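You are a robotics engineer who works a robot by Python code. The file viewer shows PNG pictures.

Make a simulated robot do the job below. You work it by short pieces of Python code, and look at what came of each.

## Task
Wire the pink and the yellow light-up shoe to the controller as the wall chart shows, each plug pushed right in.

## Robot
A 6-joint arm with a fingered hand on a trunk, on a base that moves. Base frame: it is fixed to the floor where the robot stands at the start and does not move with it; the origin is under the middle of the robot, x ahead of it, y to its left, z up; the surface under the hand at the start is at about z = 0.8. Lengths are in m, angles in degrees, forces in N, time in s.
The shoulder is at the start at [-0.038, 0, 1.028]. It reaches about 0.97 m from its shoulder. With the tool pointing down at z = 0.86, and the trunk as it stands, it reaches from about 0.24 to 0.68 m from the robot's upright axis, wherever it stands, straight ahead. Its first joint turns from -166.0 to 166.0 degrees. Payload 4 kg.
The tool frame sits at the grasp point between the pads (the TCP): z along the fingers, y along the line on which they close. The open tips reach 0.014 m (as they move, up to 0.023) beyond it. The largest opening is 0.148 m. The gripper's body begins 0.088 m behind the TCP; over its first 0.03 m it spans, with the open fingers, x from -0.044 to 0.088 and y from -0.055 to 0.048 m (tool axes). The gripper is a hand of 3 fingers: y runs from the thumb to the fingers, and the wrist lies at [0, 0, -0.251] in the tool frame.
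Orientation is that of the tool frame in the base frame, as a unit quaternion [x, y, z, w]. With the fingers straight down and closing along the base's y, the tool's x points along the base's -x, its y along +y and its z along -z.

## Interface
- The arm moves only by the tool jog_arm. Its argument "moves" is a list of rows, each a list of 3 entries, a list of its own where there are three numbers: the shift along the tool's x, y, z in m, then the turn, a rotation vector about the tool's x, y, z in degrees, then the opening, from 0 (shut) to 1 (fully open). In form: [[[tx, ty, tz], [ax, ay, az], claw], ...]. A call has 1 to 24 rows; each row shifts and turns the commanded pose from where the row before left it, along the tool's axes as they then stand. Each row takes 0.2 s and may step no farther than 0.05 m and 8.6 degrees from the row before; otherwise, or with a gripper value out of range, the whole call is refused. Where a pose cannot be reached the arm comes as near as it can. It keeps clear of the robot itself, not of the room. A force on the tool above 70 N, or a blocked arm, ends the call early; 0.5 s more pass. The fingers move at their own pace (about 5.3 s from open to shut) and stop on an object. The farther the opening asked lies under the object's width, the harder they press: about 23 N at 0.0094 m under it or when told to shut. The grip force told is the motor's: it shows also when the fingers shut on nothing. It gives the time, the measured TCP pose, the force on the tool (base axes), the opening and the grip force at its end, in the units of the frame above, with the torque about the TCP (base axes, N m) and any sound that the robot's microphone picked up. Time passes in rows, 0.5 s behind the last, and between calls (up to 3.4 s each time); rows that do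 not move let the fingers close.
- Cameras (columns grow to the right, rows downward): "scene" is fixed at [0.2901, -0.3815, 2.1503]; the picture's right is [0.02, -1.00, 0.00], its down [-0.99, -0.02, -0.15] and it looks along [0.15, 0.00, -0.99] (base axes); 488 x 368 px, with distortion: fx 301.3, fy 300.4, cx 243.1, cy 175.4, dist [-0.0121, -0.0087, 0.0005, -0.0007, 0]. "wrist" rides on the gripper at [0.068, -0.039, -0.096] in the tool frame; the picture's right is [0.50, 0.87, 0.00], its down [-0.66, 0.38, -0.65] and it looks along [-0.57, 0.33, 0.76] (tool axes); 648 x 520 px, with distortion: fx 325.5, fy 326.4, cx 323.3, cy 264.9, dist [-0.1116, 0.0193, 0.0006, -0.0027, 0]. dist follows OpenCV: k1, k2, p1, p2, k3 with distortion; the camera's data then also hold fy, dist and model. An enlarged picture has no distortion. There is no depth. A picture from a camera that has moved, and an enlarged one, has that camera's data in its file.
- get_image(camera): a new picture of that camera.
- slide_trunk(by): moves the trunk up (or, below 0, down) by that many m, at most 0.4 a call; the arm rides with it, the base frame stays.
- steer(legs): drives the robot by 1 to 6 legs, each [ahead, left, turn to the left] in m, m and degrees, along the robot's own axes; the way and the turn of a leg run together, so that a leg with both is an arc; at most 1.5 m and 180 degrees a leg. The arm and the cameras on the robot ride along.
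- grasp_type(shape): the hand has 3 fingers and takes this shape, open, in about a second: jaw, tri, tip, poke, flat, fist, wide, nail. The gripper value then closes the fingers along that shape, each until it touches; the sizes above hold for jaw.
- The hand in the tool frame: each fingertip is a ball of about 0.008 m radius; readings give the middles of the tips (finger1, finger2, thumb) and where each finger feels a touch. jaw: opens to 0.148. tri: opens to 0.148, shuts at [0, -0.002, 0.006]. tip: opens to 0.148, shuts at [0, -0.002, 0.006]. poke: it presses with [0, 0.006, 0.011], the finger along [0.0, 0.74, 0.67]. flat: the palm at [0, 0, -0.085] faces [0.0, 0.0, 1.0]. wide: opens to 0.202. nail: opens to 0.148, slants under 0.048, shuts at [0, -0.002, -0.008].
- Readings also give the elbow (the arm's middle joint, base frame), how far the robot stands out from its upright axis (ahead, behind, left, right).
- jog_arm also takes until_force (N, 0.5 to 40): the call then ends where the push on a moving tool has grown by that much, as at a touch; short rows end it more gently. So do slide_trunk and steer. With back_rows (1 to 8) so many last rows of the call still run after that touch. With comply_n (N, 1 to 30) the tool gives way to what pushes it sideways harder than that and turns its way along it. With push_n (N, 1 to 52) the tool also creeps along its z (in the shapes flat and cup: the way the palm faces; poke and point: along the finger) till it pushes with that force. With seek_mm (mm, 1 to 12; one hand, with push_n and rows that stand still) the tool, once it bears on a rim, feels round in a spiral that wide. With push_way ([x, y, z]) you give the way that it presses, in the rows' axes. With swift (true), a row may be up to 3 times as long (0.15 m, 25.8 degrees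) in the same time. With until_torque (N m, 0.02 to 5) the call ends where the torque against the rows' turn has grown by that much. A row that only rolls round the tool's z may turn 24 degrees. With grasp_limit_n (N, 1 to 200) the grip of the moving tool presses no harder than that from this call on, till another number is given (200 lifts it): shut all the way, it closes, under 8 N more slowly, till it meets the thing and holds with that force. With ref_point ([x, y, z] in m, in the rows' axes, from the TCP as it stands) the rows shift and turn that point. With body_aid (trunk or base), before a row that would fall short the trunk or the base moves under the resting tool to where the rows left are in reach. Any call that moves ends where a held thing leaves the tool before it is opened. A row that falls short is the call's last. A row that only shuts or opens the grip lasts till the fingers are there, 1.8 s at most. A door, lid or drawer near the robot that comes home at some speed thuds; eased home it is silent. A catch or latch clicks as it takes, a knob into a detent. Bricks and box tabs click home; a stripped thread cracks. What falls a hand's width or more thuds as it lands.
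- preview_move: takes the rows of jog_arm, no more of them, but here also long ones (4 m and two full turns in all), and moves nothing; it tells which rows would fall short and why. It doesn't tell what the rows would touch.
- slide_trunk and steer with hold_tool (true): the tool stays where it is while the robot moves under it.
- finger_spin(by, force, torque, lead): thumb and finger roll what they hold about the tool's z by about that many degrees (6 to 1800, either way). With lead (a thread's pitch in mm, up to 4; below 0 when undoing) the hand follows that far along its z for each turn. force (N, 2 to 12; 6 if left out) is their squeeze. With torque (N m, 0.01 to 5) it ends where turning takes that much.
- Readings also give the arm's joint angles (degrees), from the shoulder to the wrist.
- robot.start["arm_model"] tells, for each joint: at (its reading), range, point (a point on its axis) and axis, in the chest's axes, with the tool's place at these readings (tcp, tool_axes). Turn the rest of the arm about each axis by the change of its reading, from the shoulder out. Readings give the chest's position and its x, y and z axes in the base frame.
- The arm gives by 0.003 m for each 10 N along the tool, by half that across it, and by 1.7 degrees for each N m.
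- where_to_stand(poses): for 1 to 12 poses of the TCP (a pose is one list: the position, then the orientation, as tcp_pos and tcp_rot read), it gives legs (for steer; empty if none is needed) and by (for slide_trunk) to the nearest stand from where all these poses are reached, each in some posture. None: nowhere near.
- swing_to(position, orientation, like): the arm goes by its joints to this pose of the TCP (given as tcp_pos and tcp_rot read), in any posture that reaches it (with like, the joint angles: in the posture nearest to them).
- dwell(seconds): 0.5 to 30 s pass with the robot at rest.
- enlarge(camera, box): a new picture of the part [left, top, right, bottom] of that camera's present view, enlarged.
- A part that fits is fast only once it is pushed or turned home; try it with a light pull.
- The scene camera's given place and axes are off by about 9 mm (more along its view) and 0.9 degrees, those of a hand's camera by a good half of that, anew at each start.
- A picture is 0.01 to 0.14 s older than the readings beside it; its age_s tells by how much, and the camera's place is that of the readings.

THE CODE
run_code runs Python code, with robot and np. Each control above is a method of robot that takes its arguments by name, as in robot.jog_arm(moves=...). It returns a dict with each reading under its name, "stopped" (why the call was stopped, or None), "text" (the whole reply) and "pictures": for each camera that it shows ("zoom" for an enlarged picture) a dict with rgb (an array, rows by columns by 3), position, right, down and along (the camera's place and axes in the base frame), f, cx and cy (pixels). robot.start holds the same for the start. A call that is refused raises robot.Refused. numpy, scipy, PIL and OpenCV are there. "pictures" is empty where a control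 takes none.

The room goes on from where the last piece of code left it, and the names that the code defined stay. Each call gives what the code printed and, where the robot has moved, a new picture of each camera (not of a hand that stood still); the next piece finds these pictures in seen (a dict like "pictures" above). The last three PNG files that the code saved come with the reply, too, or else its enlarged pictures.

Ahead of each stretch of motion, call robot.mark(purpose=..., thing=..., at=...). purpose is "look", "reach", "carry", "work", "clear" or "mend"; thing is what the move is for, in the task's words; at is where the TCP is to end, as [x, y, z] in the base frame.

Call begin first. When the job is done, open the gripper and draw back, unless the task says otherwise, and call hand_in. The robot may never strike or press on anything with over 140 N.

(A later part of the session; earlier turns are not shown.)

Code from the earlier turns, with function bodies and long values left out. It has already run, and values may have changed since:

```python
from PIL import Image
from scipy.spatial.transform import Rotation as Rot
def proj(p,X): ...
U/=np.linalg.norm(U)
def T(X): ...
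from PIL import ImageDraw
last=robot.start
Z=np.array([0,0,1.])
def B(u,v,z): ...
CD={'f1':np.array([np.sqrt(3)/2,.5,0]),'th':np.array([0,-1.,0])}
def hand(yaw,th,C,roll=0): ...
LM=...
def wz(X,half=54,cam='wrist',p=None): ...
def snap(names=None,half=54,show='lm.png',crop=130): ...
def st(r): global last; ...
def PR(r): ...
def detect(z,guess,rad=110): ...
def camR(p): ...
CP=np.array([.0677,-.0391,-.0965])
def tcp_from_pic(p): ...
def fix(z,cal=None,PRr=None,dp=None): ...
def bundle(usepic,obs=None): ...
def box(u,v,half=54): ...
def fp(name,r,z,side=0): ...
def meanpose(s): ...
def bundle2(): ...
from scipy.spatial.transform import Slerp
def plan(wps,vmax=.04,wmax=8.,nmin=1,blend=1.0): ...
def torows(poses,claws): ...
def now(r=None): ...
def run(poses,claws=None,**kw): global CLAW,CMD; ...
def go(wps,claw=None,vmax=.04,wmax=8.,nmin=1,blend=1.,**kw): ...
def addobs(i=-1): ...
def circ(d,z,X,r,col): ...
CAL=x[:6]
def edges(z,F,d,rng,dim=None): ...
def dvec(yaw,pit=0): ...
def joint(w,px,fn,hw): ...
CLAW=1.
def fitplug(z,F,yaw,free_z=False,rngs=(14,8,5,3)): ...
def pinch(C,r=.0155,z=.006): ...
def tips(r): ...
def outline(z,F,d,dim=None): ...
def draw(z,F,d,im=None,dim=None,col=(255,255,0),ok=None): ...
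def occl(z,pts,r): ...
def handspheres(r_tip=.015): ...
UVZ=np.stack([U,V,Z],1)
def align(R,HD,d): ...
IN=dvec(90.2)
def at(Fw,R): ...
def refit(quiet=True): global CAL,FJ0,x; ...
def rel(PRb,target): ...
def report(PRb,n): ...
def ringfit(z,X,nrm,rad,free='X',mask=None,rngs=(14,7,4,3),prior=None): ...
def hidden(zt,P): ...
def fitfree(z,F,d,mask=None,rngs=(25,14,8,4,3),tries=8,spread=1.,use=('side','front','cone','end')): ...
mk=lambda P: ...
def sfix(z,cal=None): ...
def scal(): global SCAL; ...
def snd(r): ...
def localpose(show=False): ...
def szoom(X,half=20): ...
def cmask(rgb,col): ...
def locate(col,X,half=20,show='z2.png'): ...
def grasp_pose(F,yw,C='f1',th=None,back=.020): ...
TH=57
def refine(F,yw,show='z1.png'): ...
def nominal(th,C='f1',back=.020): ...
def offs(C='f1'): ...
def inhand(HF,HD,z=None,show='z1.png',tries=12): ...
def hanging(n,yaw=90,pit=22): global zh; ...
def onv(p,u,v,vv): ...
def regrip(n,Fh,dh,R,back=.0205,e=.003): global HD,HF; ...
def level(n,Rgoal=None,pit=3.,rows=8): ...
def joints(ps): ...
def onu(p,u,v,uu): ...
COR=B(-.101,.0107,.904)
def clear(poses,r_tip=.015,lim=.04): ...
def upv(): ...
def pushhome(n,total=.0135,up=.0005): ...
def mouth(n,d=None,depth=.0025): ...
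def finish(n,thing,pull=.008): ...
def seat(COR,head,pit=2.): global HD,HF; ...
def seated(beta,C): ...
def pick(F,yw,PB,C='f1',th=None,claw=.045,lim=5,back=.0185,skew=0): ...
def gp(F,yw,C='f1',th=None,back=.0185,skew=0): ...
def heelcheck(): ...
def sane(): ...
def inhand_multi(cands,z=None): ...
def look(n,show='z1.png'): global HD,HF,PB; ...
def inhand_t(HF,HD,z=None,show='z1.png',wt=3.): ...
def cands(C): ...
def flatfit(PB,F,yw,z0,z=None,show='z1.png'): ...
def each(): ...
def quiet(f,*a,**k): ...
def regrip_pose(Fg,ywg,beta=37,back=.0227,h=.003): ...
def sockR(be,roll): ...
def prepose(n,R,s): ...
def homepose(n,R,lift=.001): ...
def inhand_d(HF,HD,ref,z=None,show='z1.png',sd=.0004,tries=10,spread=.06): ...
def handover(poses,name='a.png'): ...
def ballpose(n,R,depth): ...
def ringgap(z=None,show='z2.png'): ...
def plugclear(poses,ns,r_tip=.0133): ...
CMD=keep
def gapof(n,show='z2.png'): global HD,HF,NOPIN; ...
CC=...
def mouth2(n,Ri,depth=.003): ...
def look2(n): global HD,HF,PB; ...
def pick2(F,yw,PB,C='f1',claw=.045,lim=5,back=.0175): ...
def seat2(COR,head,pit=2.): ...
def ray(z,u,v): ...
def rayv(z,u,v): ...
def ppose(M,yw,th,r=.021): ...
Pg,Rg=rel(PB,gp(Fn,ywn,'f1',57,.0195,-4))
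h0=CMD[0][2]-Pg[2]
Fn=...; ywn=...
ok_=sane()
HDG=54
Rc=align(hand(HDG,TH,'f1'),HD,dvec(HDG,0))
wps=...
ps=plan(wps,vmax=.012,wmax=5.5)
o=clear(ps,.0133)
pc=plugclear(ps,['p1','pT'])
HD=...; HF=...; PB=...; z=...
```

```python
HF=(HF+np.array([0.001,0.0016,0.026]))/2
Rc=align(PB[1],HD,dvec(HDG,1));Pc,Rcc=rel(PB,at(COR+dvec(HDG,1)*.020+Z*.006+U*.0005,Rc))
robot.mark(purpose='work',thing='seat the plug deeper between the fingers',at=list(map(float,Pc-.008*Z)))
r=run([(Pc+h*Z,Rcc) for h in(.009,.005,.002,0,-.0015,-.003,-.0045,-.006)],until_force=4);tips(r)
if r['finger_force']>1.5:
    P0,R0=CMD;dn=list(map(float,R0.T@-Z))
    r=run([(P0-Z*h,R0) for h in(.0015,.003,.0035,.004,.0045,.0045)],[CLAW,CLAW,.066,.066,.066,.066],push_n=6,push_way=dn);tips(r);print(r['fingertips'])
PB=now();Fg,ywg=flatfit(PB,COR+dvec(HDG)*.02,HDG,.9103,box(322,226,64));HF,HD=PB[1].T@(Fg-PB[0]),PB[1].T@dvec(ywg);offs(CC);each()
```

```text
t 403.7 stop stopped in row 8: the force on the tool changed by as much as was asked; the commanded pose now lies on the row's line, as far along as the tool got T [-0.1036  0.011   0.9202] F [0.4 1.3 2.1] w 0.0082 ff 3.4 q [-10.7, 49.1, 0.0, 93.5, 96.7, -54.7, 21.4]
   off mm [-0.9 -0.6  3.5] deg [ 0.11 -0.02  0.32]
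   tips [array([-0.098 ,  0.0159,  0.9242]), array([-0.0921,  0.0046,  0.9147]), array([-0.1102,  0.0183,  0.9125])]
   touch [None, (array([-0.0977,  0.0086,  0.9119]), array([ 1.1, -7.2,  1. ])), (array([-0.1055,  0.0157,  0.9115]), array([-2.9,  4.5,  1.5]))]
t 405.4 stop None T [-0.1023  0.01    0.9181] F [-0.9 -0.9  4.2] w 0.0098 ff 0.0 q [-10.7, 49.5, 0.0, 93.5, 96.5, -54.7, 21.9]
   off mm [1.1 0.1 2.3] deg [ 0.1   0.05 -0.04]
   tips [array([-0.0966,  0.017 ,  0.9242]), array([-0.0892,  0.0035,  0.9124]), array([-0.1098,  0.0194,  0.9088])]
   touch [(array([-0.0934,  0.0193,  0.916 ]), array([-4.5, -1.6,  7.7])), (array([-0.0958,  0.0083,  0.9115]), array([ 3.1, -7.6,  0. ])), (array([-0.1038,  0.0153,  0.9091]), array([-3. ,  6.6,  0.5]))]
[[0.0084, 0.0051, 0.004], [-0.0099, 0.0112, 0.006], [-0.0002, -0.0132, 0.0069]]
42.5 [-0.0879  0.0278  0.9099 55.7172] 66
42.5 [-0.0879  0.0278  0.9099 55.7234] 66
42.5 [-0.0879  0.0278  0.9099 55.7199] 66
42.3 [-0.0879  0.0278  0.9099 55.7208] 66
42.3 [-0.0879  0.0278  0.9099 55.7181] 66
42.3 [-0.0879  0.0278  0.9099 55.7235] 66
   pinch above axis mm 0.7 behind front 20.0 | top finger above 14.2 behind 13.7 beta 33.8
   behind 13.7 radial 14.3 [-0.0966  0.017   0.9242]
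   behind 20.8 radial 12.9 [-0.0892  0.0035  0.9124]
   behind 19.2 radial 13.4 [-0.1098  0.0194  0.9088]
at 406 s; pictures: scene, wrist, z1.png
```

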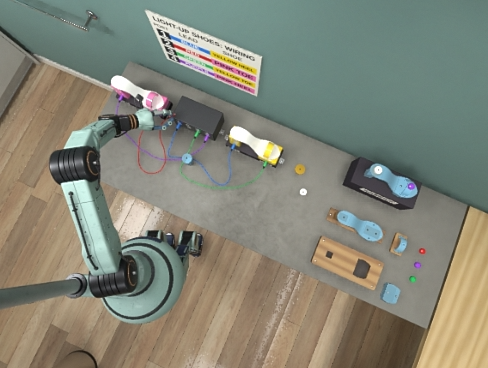

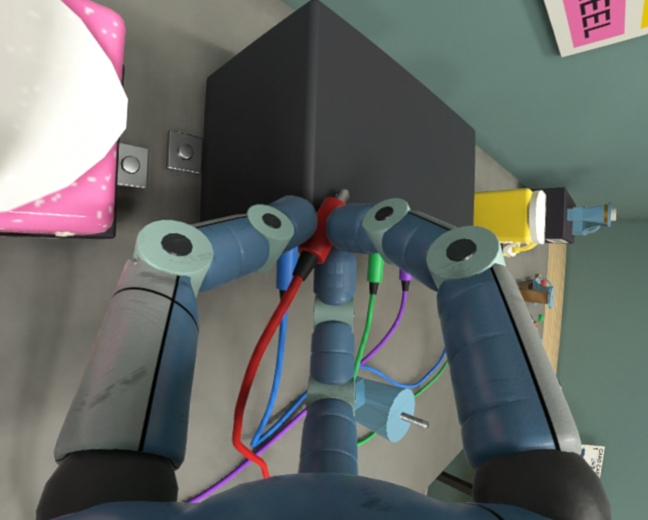

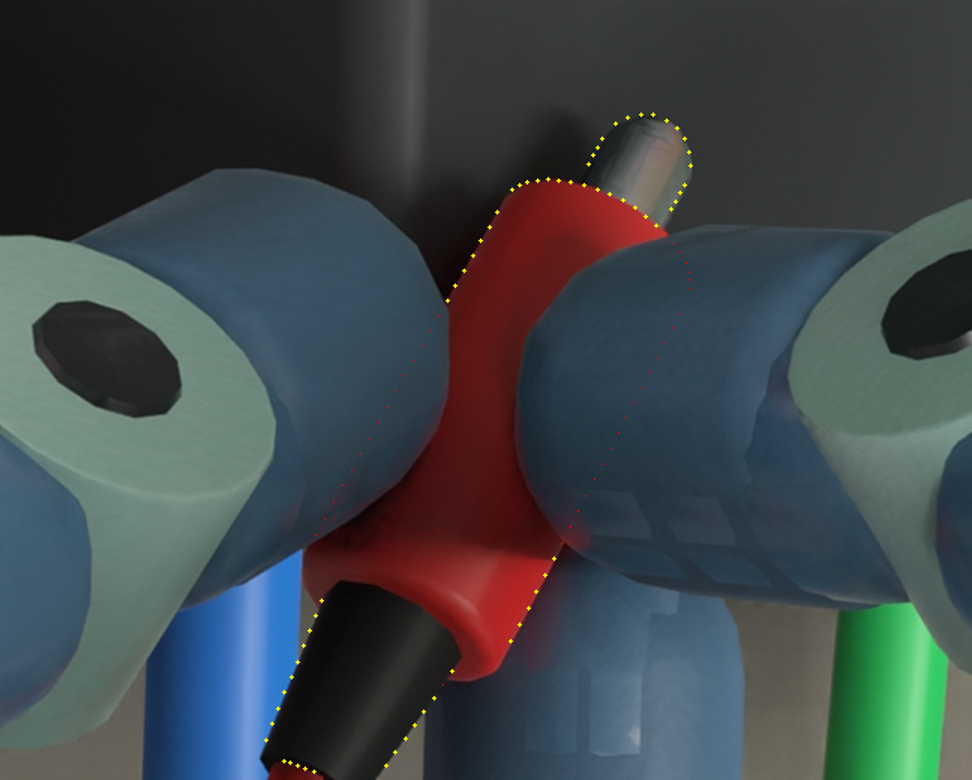

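```python
P0,R0=CMD;dn=list(map(float,R0.T@-Z))
r=run([(P0-Z*h,R0) for h in(.001,.0025,.003,.0035)],[CLAW,.097,.097,.097],push_n=4.5,push_way=dn);tips(r);print(r['fingertips'])
PB=now();Fg,ywg=flatfit(PB,Fg+dvec(ywg)*.002,ywg,.9101,box(322,226,64));HF,HD=PB[1].T@(Fg-PB[0]),PB[1].T@dvec(ywg);offs(CC);each()
```

```text
t 406.8 stop None T [-0.1022  0.0093  0.9171] F [-0.9 -0.7  5.4] w 0.0157 ff 0.0 q [-10.7, 49.7, 0.0, 93.5, 96.3, -54.7, 22.1]
   off mm [ 0.2 -0.9  2. ] deg [-0.03 -0.04  0.01]
   tips [array([-0.0949,  0.0166,  0.9249]), array([-0.0895,  0.0013,  0.9095]), array([-0.1123,  0.0189,  0.9075])]
   touch [(array([-0.0929,  0.0198,  0.9169]), array([-3.6, -2.7,  7.6])), None, None]
[[0.0102, 0.007, 0.0038], [-0.0118, 0.0106, 0.0057], [0.0004, -0.0156, 0.0055]]
47.2 [-0.0879  0.0276  0.9105 56.0373] 72
47.0 [-0.0878  0.0276  0.9105 56.0312] 72
47.0 [-0.0878  0.0276  0.9105 56.0362] 72
46.9 [-0.0878  0.0276  0.9105 56.0406] 72
46.9 [-0.0878  0.0276  0.9105 56.0418] 72
46.7 [-0.0878  0.0276  0.9105 56.034 ] 72
   pinch above axis mm -2.1 behind front 21.8 | top finger above 14.3 behind 13.1 beta 33.8
   behind 13.1 radial 14.4 [-0.0949  0.0166  0.9249]
   behind 22.7 radial 13.3 [-0.0895  0.0013  0.9095]
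   behind 20.9 radial 15.8 [-0.1123  0.0189  0.9075]
at 407 s; pictures: scene, wrist, z1.png
```

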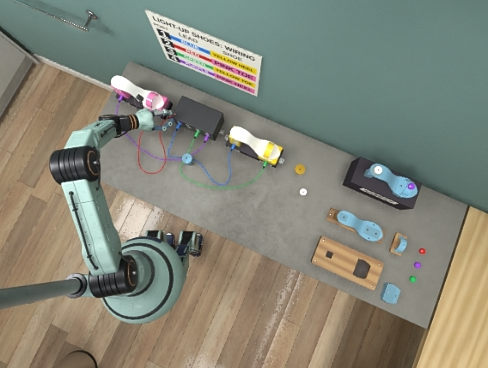

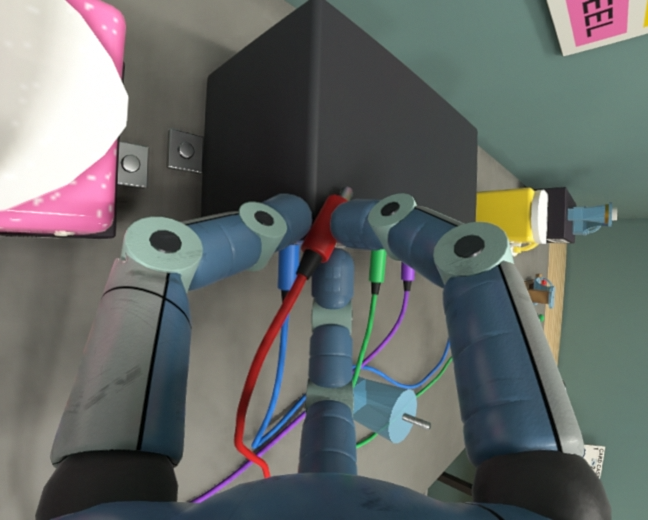

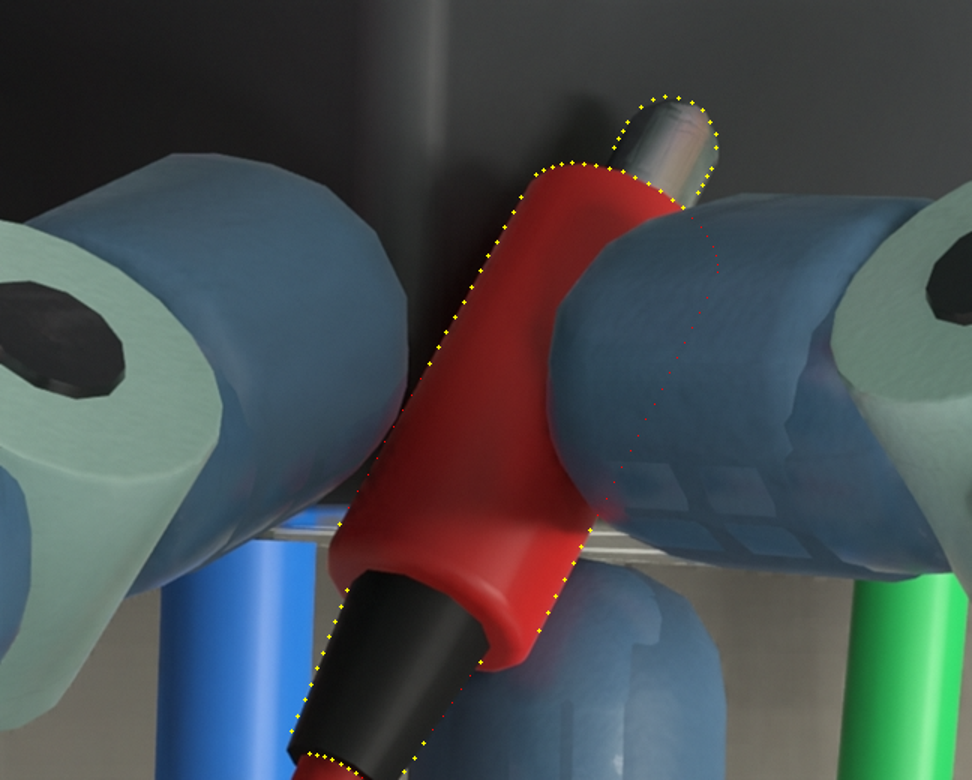

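```python
P0,R0=CMD;dn=list(map(float,R0.T@-Z));d_=dvec(ywg);side=np.cross(d_,Z)
tb=np.array(last['fingertips'][0]);R1=Rot.from_rotvec(side*np.radians(2.5)).as_matrix()@R0
print('lean',np.degrees(np.arccos(-R0[2,2])),np.degrees(np.arccos(-R1[2,2])))
P1=P0+R0@tb-R1@(tb+CD['f1']*.0017)+side*.0006-Z*.0015
r=run([(P0-Z*.0015,R0),(P1,R1),(P1,R1)],[CLAW,.12,.12],push_n=4,push_way=dn);tips(r);print(r['fingertips'])
PB=now();Fg,ywg=flatfit(PB,Fg,ywg,.9103,box(322,226,64));HF,HD=PB[1].T@(Fg-PB[0]),PB[1].T@dvec(ywg);offs(CC);each()
```

```text
lean 56.1500506834937 58.63304318427492
t 408.1 stop None T [-0.1031  0.0103  0.9149] F [ 0.6 -0.7  3.7] w 0.0175 ff 0.1 q [-11.2, 50.6, 0.0, 93.6, 94.3, -56.5, 24.7]
   off mm [-0.7  0.8  1.2] deg [-0.17  0.24 -0.11]
   tips [array([-0.0967,  0.0174,  0.9229]), array([-0.0896,  0.0007,  0.9066]), array([-0.1126,  0.0198,  0.9051])]
   touch [(array([-0.0943,  0.0198,  0.9168]), array([-3.1, -1.5,  6.1])), None, None]
[[0.0108, 0.0057, 0.004], [-0.013, 0.0109, 0.0057], [0.0004, -0.0159, 0.0061]]
61.8 [-0.0883  0.0278  0.9101 55.8046] 83
61.1 [-0.0883  0.0278  0.9101 55.7909] 83
61.1 [-0.0883  0.0278  0.9101 55.7927] 83
61.1 [-0.0883  0.0278  0.9101 55.7927] 83
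61.0 [-0.0883  0.0278  0.9102 55.7873] 83
60.9 [-0.0883  0.0278  0.9102 55.7922] 83
   pinch above axis mm -4.4 behind front 21.8 | top finger above 12.7 behind 13.4 beta 31.6
   behind 13.4 radial 12.8 [-0.0967  0.0174  0.9229]
   behind 23.2 radial 14.6 [-0.0896  0.0007  0.9066]
   behind 20.3 radial 16.5 [-0.1126  0.0198  0.9051]
at 408 s; pictures: scene, wrist, z1.png
```

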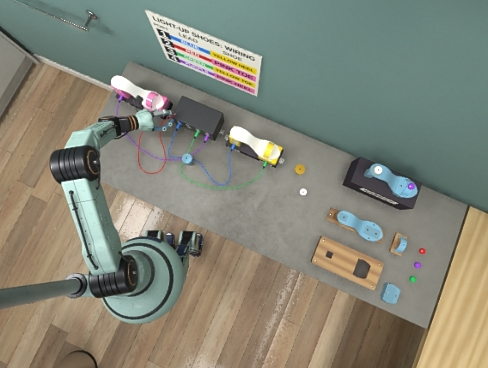

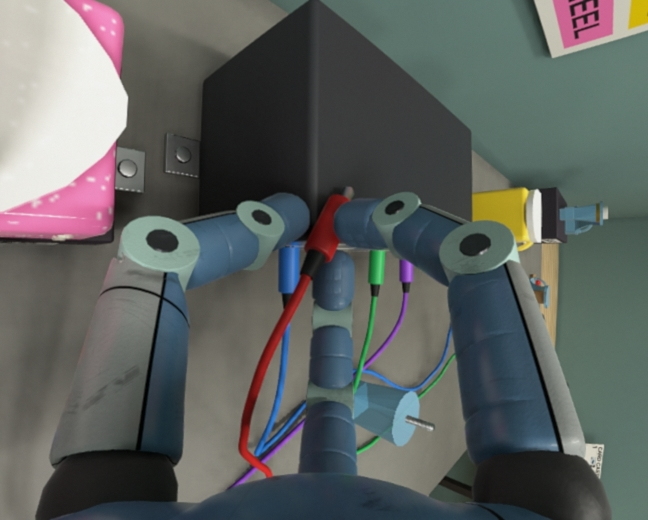

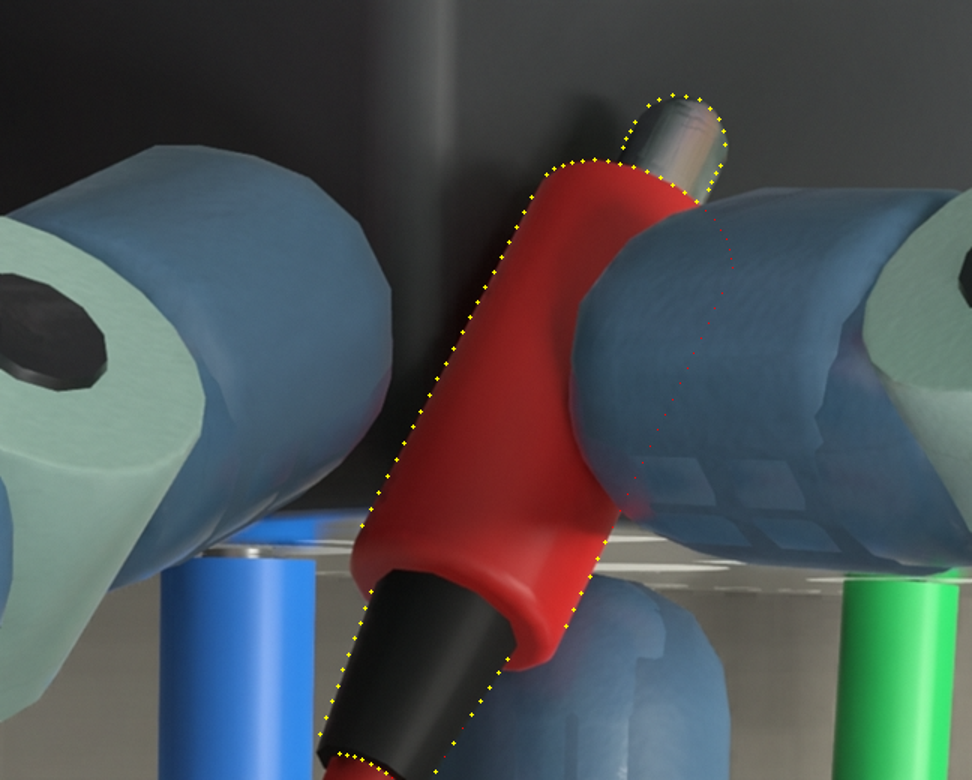

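```python
r=run([tuple(CMD)]*3,.02,grasp_limit_n=4);tips(r);print(r['fingertips'])
PB=now();z=box(325,224,64);Fg,ywg=flatfit(PB,Fg+dvec(ywg)*.001,ywg,.9103,z);HF,HD=PB[1].T@(Fg-PB[0]),PB[1].T@dvec(ywg);offs(CC);each();sane();REF=HF-HD*.02
for be in(28,31,34):
  for roll in(-15,-25,-35,-45):
    R=sockR(be,roll);out=[]
    for p_ in (prepose('p2',R,.008),homepose('p2',R)):
        o=quiet(clear,[p_],.0138);out.append([o[k][0] for k in('heel','screw','table')]+[float(a) for a in plugclear([p_],['p1','p3'])])
    print(be,roll,out)
```

```text
t 409.4 stop None T [-0.1035  0.0103  0.9138] F [-0.2 -0.1  0.7] w 0.0112 ff 3.1 q [-11.1, 50.6, 0.0, 93.6, 94.3, -56.4, 24.6]
   off mm [-0.1  0.1 -0.8] deg [-0.12  0.09  0.03]
   tips [array([-0.0951,  0.0179,  0.9227]), array([-0.0929,  0.0034,  0.9051]), array([-0.1093,  0.0177,  0.9056])]
   touch [(array([-0.0956,  0.0184,  0.9175]), array([-3.5, -2.8,  2.8])), (array([-0.0982,  0.0083,  0.9072]), array([ 5.2, -5.4, -0.9])), (array([-0.1047,  0.0149,  0.9086]), array([ 0. ,  6.1, -0.8]))]
[[0.0114, 0.0072, 0.0049], [-0.0115, 0.0071, 0.006], [-0.0003, -0.0116, 0.0059]]
41.0 [-0.0871  0.0298  0.9092 55.9615] 72
40.9 [-0.0872  0.0298  0.9092 55.9651] 72
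40.9 [-0.0872  0.0298  0.9092 55.9559] 72
40.8 [-0.0872  0.0298  0.9092 55.948 ] 72
40.8 [-0.0871  0.0298  0.9092 55.9503] 72
40.8 [-0.0871  0.0298  0.9092 55.9561] 72
   pinch above axis mm -3.8 behind front 23.7 | top finger above 13.5 behind 14.3 beta 31.8
   behind 14.3 radial 13.5 [-0.0951  0.0179  0.9227]
   behind 25.1 radial 10.8 [-0.0929  0.0034  0.9051]
   behind 22.4 radial 12.1 [-0.1093  0.0177  0.9056]
   touch radii [8.3 3.5 6.2]
28 -15 [[0.0064, 0.0258, 0.0305, -3.3, 7.5], [0.0147, 0.0338, 0.0335, -7.7, 7.0]]
28 -25 [[0.0095, 0.029, 0.0238, 3.7, 9.9], [0.0196, 0.0381, 0.0266, -1.8, 11.0]]
28 -35 [[0.0129, 0.0324, 0.0163, 11.0, 12.7], [0.0248, 0.0429, 0.0188, 3.0, 14.5]]
28 -45 [[0.0172, 0.0364, 0.0097, 17.5, 15.5], [0.0294, 0.0481, 0.0119, 9.7, 17.6]]
31 -15 [[0.0082, 0.0276, 0.033, -6.3, 9.5], [0.0174, 0.0354, 0.0343, -9.5, 8.7]]
31 -25 [[0.0119, 0.0312, 0.0275, 0.3, 12.5], [0.0229, 0.0403, 0.0288, -2.8, 12.5]]
31 -35 [[0.0165, 0.0353, 0.0197, 7.5, 15.0], [0.0279, 0.0457, 0.0209, 0.8, 15.5]]
31 -45 [[0.0209, 0.04, 0.0126, 14.7, 18.1], [0.0323, 0.0507, 0.0136, 7.2, 18.7]]
34 -15 [[0.0103, 0.0294, 0.0354, -8.7, 11.8], [0.0206, 0.0372, 0.0352, -10.4, 10.3]]
34 -25 [[0.0152, 0.0336, 0.0306, -3.1, 14.5], [0.0261, 0.0427, 0.0305, -4.1, 13.7]]
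34 -35 [[0.0199, 0.0384, 0.023, 4.0, 17.5], [0.0306, 0.0486, 0.0229, -1.1, 16.5]]
34 -45 [[0.024, 0.0427, 0.0155, 11.3, 20.9], [0.0354, 0.0533, 0.0154, 4.9, 19.9]]
at 409 s; pictures: scene, wrist, z1.png
```

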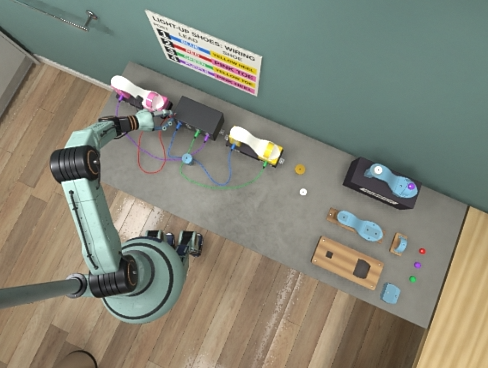

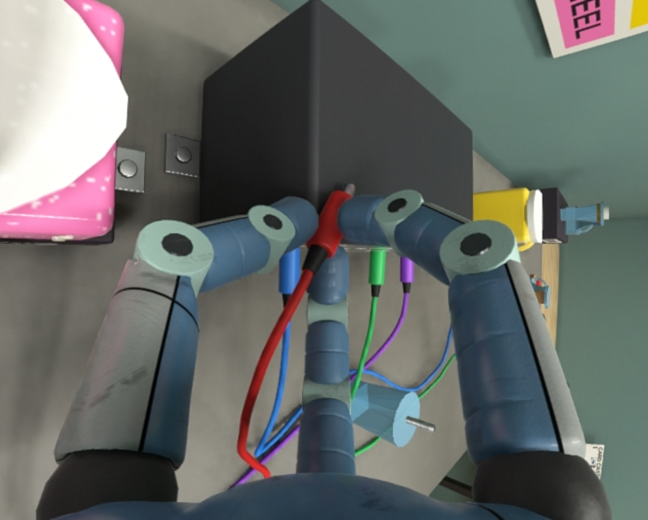

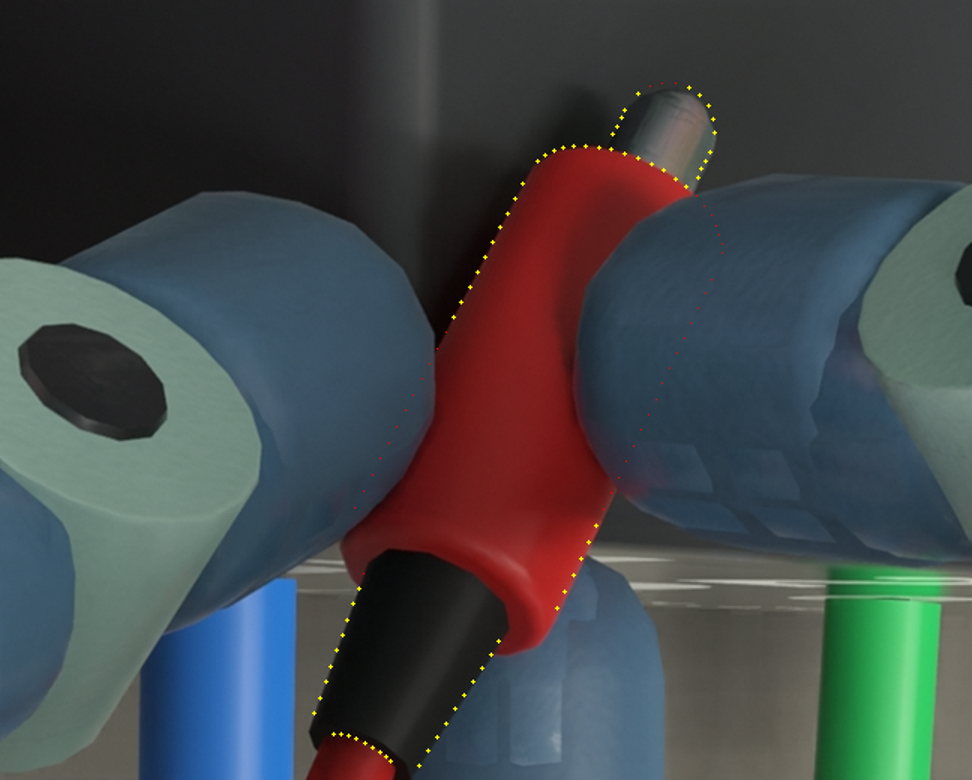

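```python
view=HF-(CP+CAL[:3]);view/=np.linalg.norm(view);REF=HF-HD*.02-view*.0014;NOPIN=False;HF,HD=inhand_d(HF,HD,REF,tries=5,spread=.02);offs(CC);each();sane()
cab=np.array([B(-.071,-.064,.85),B(-.072,-.075,.843),B(-.072,-.085,.835),B(-.071,-.095,.826),B(-.07,-.105,.818)])
def cabclear(ps,r=.0138):
    S=handspheres(r);return round(1000*min((np.linalg.norm((P+S[:,:3]@R.T)[:,None]-cab[None],axis=2)-S[:,3:]-.002).min() for P,R in ps),1)
P0,R0=CMD;R2=sockR(29,-43)
pp=prepose('p2',R2,.008);pp=(pp[0]+Z*.002,pp[1])
wps=[(P0+Z*.008-dvec(55)*.002,R0),(P0+Z*.012-dvec(80)*.03,Slerp([0,1],Rot.from_matrix([R0,R2]))(.2).as_matrix()),at(B(-.026,-.014,.908),sockR(33,-40)),at(B(-.02,-.01,.878),sockR(30,-43)),pp]
ps=plan(wps,vmax=.011,wmax=5);o=clear(ps,.0138);pc=plugclear(ps,['p1','p3','pT']);print(pc,cabclear(ps),joints(ps))
```

```text
fit: score 64.1 of 74 med 0.26 depth off -0.1 F [0.009  0.0035 0.0231] d [0.4865 0.1662 0.8577]
   pinch above axis mm -4.9 behind front 22.9 | top finger above 12.6 behind 13.8 beta 30.5
   behind 13.8 radial 12.6 [-0.0951  0.0179  0.9227]
   behind 24.0 radial 12.1 [-0.0929  0.0034  0.9051]
   behind 21.7 radial 11.7 [-0.1093  0.0177  0.9056]
   touch radii [7.4 4.9 5.6]
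clear {'ctrl': (0.0006, 0, 9), 'ptoe': (0.0151, 0, 22), 'table': (0.0148, 19, 24), 'pstrap': (0.031, 0, 25), 'heel': (0.0177, 19, 16), 'screw': (0.0334, 16, 16)} 20
joints min [-13.  48.  94.  52. -73.  11.] max [ -5.  58. 119.  94. -57.  24.] end [ -5.  58. 115.  52. -73.  14.] step 4.0 err 0.0
[np.float64(5.9), np.float64(15.9), np.float64(47.4)] -5.0 True
at 409 s; pictures: z1.png
```

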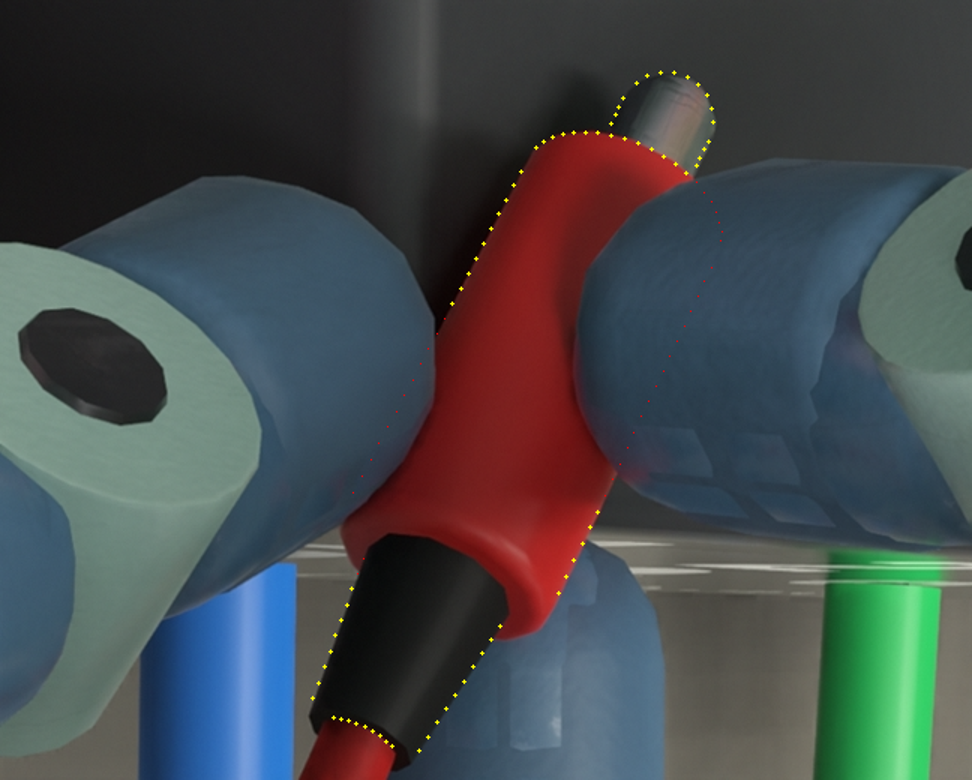

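```python
wps[2]=at(B(-.023,-.014,.908),sockR(32,-41));wps[3]=at(B(-.016,-.01,.878),sockR(29,-44))
ps=plan(wps,vmax=.011,wmax=5);o=clear(ps,.0138);pc=plugclear(ps,['p1','p3','pT']);print(pc,cabclear(ps))
if joints(ps) and min(pc)>6 and o['heel'][0]>.01:
    robot.mark(purpose='carry',thing='free plug of the red lead',at=list(map(float,ps[-1][0])))
    r=run(ps,.02,grasp_limit_n=5);snd(r);tips(r);print(r['fingertips'])
    f_,d_=inhand_d(HF,HD,REF,tries=8,spread=.04)
    if d_@HD>.95:HF,HD=f_,d_
    offs(CC);sane();snap(show=None);addobs();PB=refit();report(PB,'p2');each();clear([PB],.0138);heelcheck()
    Image.fromarray(szoom(B(-.03,-.08,.86),45)['rgb']).resize((976,736)).save('z2.png')
```

```text
clear {'ctrl': (0.0006, 0, 9), 'ptoe': (0.0152, 0, 22), 'table': (0.0148, 19, 24), 'pstrap': (0.031, 0, 25), 'heel': (0.0177, 19, 16), 'screw': (0.0308, 16, 16)} 20
[np.float64(9.6), np.float64(15.9), np.float64(47.4)] -5.0
joints min [-13.  48.  94.  52. -73.  12.] max [ -5.  58. 120.  94. -57.  24.] end [ -5.  58. 115.  52. -73.  14.] step 4.0 err 0.0
t 413.7 stop None T [-0.0259 -0.0311  0.8585] F [-0.1 -0.6  0.6] w 0.0112 ff 3.6 q [-5.0, 58.7, 0.0, 115.1, 52.7, -73.0, 13.8]
   off mm [ 0.3 -0.   0.3] deg [-0.12 -0.41 -0.2 ]
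   tips [array([-0.0317, -0.0207,  0.8663]), array([-0.0118, -0.0305,  0.8605]), array([-0.0278, -0.0282,  0.8459])]
   touch [(array([-0.0285, -0.0212,  0.8611]), array([-4.2, -3.8,  2.3])), (array([-0.0182, -0.0301,  0.8586]), array([ 5.2, -3.9, -1.7])), (array([-0.0259, -0.0274,  0.8515]), array([ 0.1,  6. , -0.2]))]
[[0.0114, 0.0072, 0.0049], [-0.0115, 0.0071, 0.006], [-0.0003, -0.0116, 0.0059]]
fit: score 58.3 of 69 med 0.25 depth off -0.1 F [0.0071 0.0025 0.0244] d [0.3858 0.122  0.9145]
   pinch above axis mm -5.2 behind front 22.4 | top finger above 13.3 behind 15.6 beta 23.4
   touch radii [7.4 5.8 5.6]
67 p2 [ 5.3 -1.6] [4.7 6.5]
cal [-1.762   0.818  -2.2645] [-0.3198 -0.3284 -0.0428] sd [0.2719 0.1775 0.3865] [0.0436 0.0375 0.0464]
pin tip - socket mm [ 3.3 -8.2 -0.6] yaw 85.7 pitch -3.7
   behind 15.6 radial 13.3 [-0.0315 -0.0209  0.866 ]
   behind 23.4 radial 12.5 [-0.0117 -0.0307  0.8602]
   behind 21.4 radial 11.6 [-0.0277 -0.0284  0.8456]
clear {'ctrl': (0.0226, 0, 0), 'table': (0.0147, 0, 24), 'heel': (0.0177, 0, 16), 'screw': (0.0357, 0, 16)} 1
heel top [ 0.0343 -0.1233  0.877 ] 0.0223
at 414 s; pictures: scene, wrist, z1.png, z2.png
```

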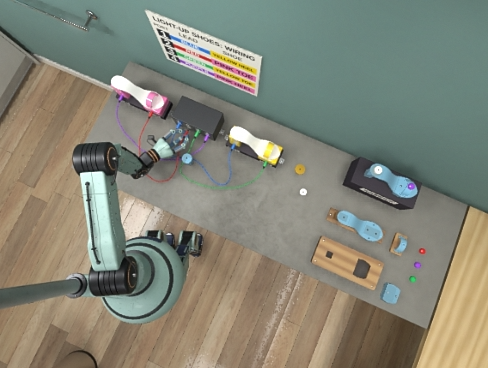

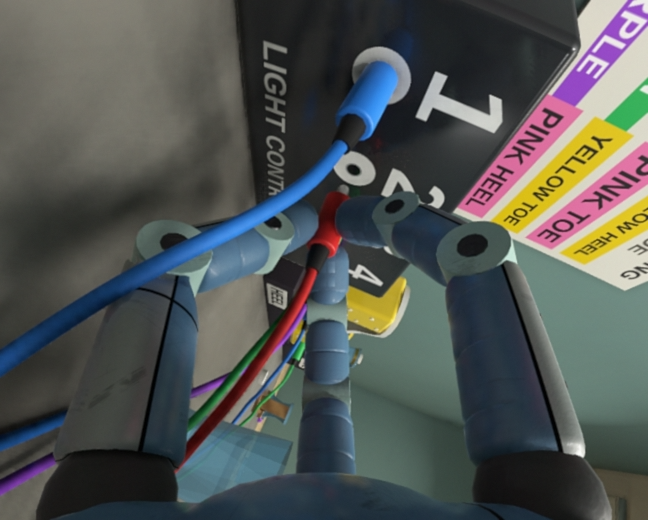

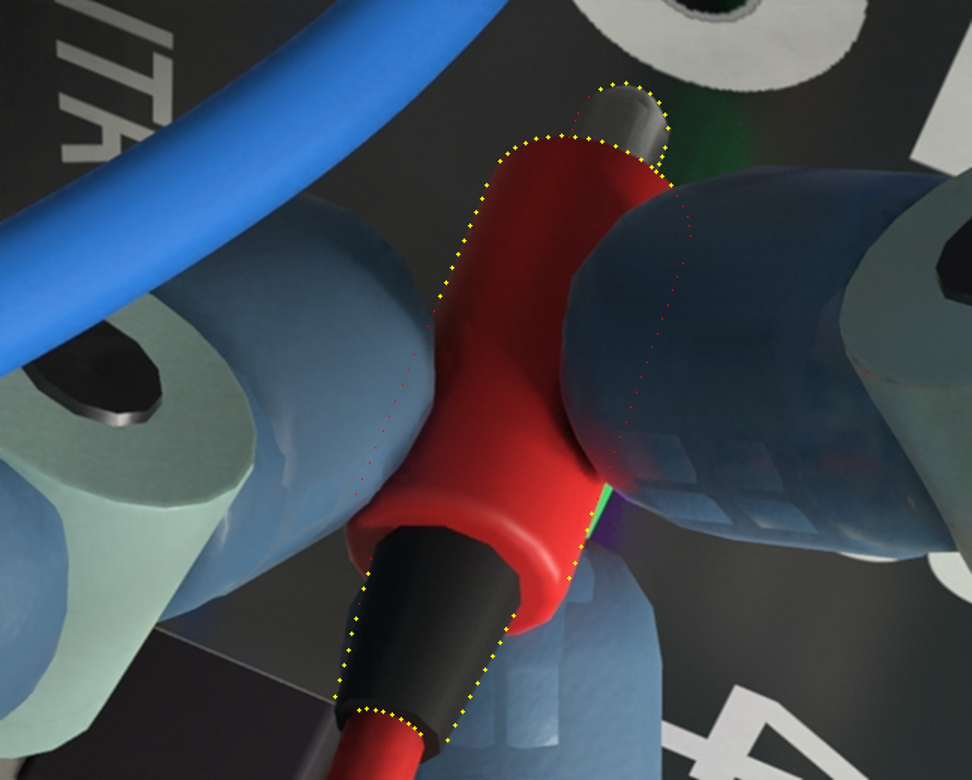

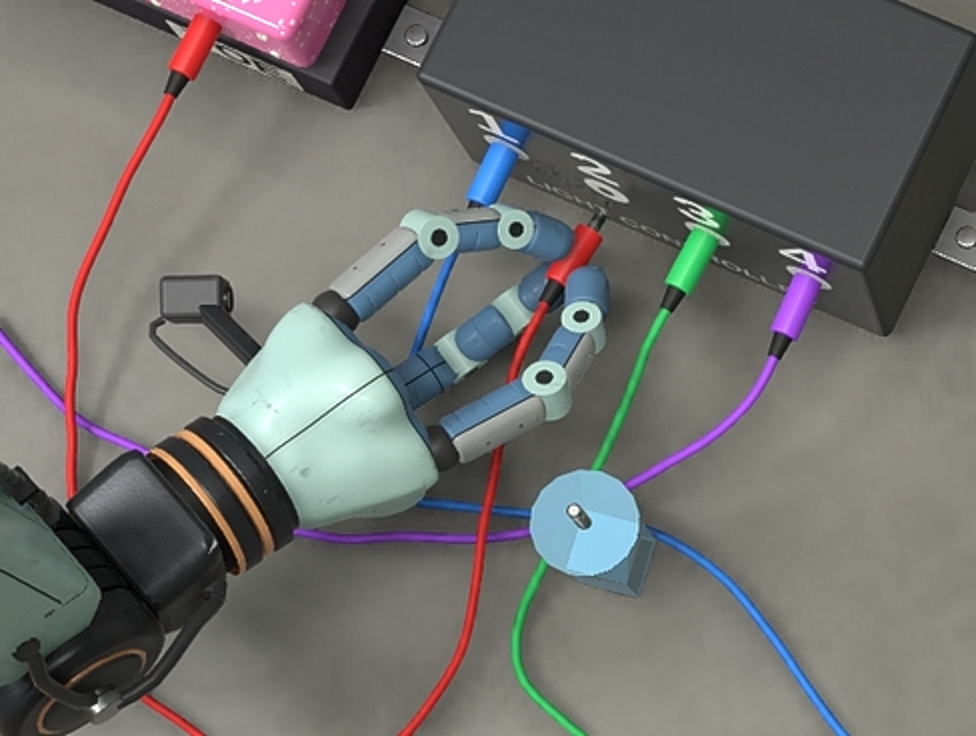

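```python
zs=szoom(LM['p2']-IN*.02,14);im=Image.fromarray(zs['rgb']).resize((976,736),Image.BICUBIC);dr=ImageDraw.Draw(im)
for F_,d_ in((PB[0]+PB[1]@HF,PB[1]@HD),(LM['p1']-IN*.0006,IN),(LM['p3']-IN*.0006,IN)):
    for p in proj(zs,outline(zs,F_,d_)[0])*2+.5:dr.ellipse([p[0]-1,p[1]-1,p[0]+1,p[1]+1],fill=(255,255,0))
p=proj(zs,LM['p2'])[0]*2+.5;dr.ellipse([p[0]-2,p[1]-2,p[0]+2,p[1]+2],fill=(255,0,0));im.save('a.png')
R2=align(PB[1],HD,dvec(88.3,-2))
for p_ in(prepose('p2',R2,.004),homepose('p2',R2,0)):clear([p_],.0138);print(plugclear([p_],['p1','p3']))
```

```text
clear {'ctrl': (0.0192, 0, 0), 'table': (0.013, 0, 24), 'heel': (0.018, 0, 16), 'screw': (0.0367, 0, 16)} 1
[np.float64(15.4), np.float64(15.7)]
clear {'ctrl': (0.0055, 0, 0), 'table': (0.0119, 0, 24), 'heel': (0.0244, 0, 17)} 1
[np.float64(11.0), np.float64(13.9)]
at 414 s; pictures: a.png
```

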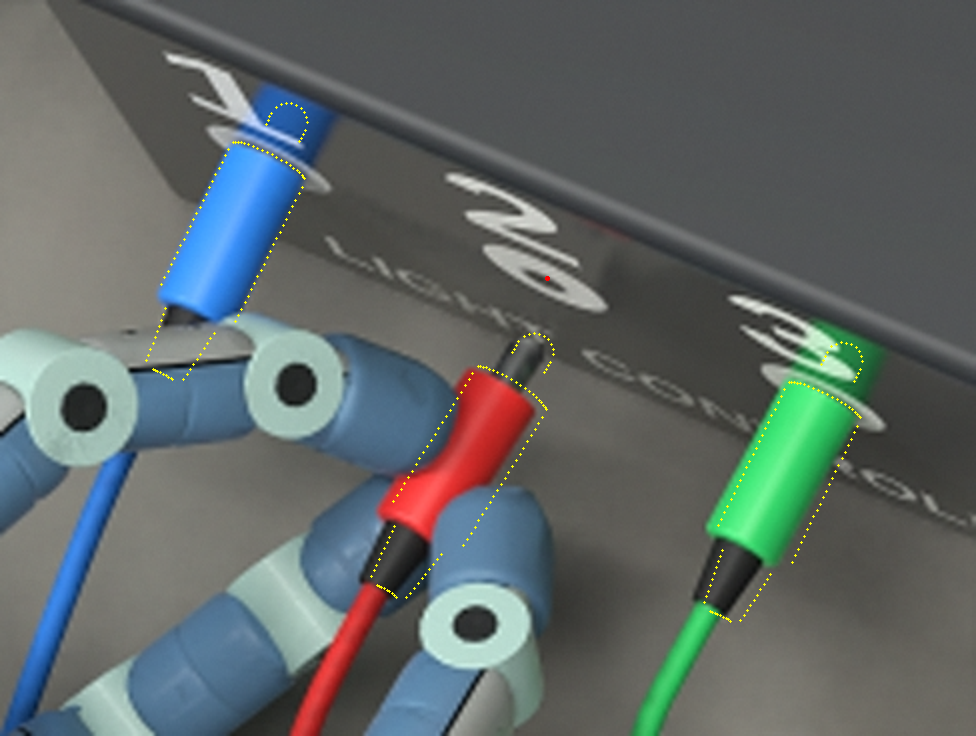

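```python
view=HF-(CP+CAL[:3]);view/=np.linalg.norm(view);REF=REF-view*.0009;HF=HF-view*.0009
robot.mark(purpose='work',thing='red plug into controller port 2',at=list(map(float,rel(PB,homepose('p2',R2,0))[0])))
mouth2('p2',R2,.0034)
```

```text
t 415.5 stop None T [-0.028  -0.0207  0.8585] F [ 0.9 -1.3  0.2] w 0.0111 ff 3.1 q [-3.8, 59.8, 0.0, 114.4, 48.5, -74.6, 15.2]
   off mm [ 0.2 -0.7 -0.1] deg [-0.09 -0.13 -0.26]
   tips [array([-0.0332, -0.01  ,  0.866 ]), array([-0.013 , -0.0187,  0.8595]), array([-0.0292, -0.0167,  0.845 ])]
   touch [(array([-0.0289, -0.0105,  0.8595]), array([-5.6, -4.7,  2.9])), (array([-0.0201, -0.0184,  0.8575]), array([ 5.8, -4.2, -1.7])), (array([-0.0277, -0.0161,  0.8504]), array([ 0.4,  5.6, -0.4]))]
fit: score 57.9 of 71 med 0.4 depth off 0.0 F [0.0063 0.0027 0.0239] d [0.3437 0.1452 0.9278]
   pinch above axis mm -5.5 behind front 21.5 | top finger above 13.4 behind 15.2 beta 21.8
no landmark
pin tip - socket mm [ 1.5  2.7 -0.1] yaw 85.4 pitch -1.6
   ball [1.3 0.5 0. ]
clear {'ctrl': (0.0119, 0, 0), 'table': (0.0129, 0, 24), 'heel': (0.0221, 0, 16)} 1
at 416 s; pictures: scene, wrist, z1.png
```

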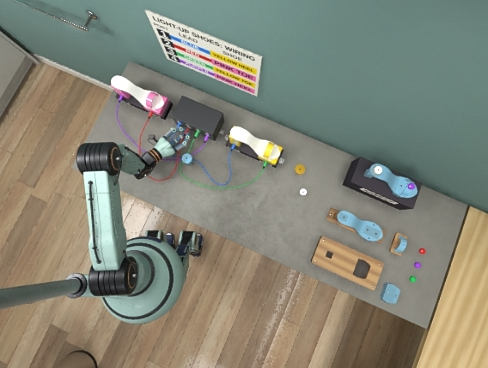

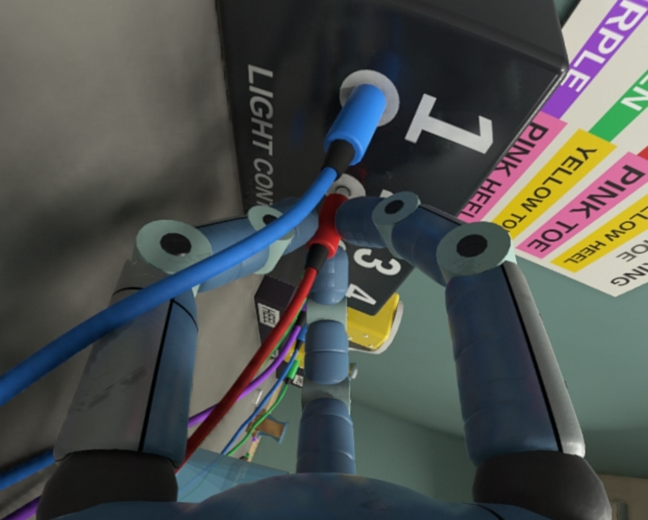

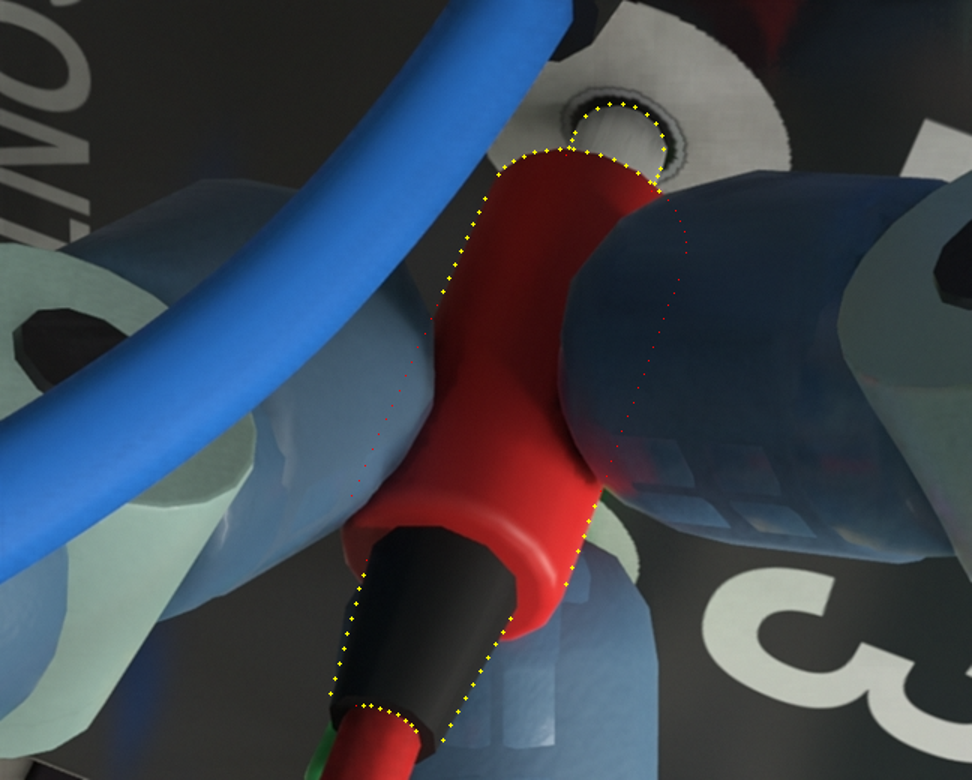

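```python
P0,R0=CMD;k=9;NOPIN=True
r=run([(P0+IN*.0005+U*.0003,R0)]+[(P0+IN*.0145*(i+1)/k+(U*.0008-Z*.0002)*min(1,(i+2)/3),R0) for i in range(k)],0.0,grasp_limit_n=12,until_force=18);snd(r);tips(r);look2('p2');ringgap()
```

```text
t 417.7 stop None T [-0.0266 -0.0121  0.8572] F [ -0.9 -12.   -0.6] w 0.0105 ff 11.8 q [-3.0, 59.9, 0.0, 112.8, 48.1, -73.4, 14.0]
   off mm [-0.2 -6.7  0. ] deg [-0.21 -0.2  -0.24]
   >> heard: snap
   tips [array([-0.0321, -0.0035,  0.864 ]), array([-0.0147, -0.0105,  0.8588]), array([-0.0292, -0.0092,  0.8462])]
   touch [(array([-0.0289, -0.0016,  0.8595]), array([-3.1, -2.7,  4.1])), (array([-0.0192, -0.0099,  0.8578]), array([ 3.9, -2.3, -0.7])), (array([-0.0275, -0.008 ,  0.8507]), array([0.1, 4.9, 0.4]))]
fit: score 39.6 of 47 med 0.26 depth off -0.0 F [0.0056 0.0024 0.0229] d [0.3686 0.1278 0.9208]
   pinch above axis mm -3.8 behind front 21.1 | top finger above 11.8 behind 15.8 beta 22.6
no landmark
pin tip - socket mm [ 1.7 10.  -0.4] yaw 87.2 pitch -2.1
   ball [ 1.6  7.8 -0.4]
clear {'ctrl': (0.0033, 0, 0), 'table': (0.0129, 0, 24), 'heel': (0.026, 0, 17)} 1
gap, ring radius, side mm [ 0.04 10.23 -0.27] 12
at 418 s; pictures: scene, wrist, z1.png, z2.png
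```

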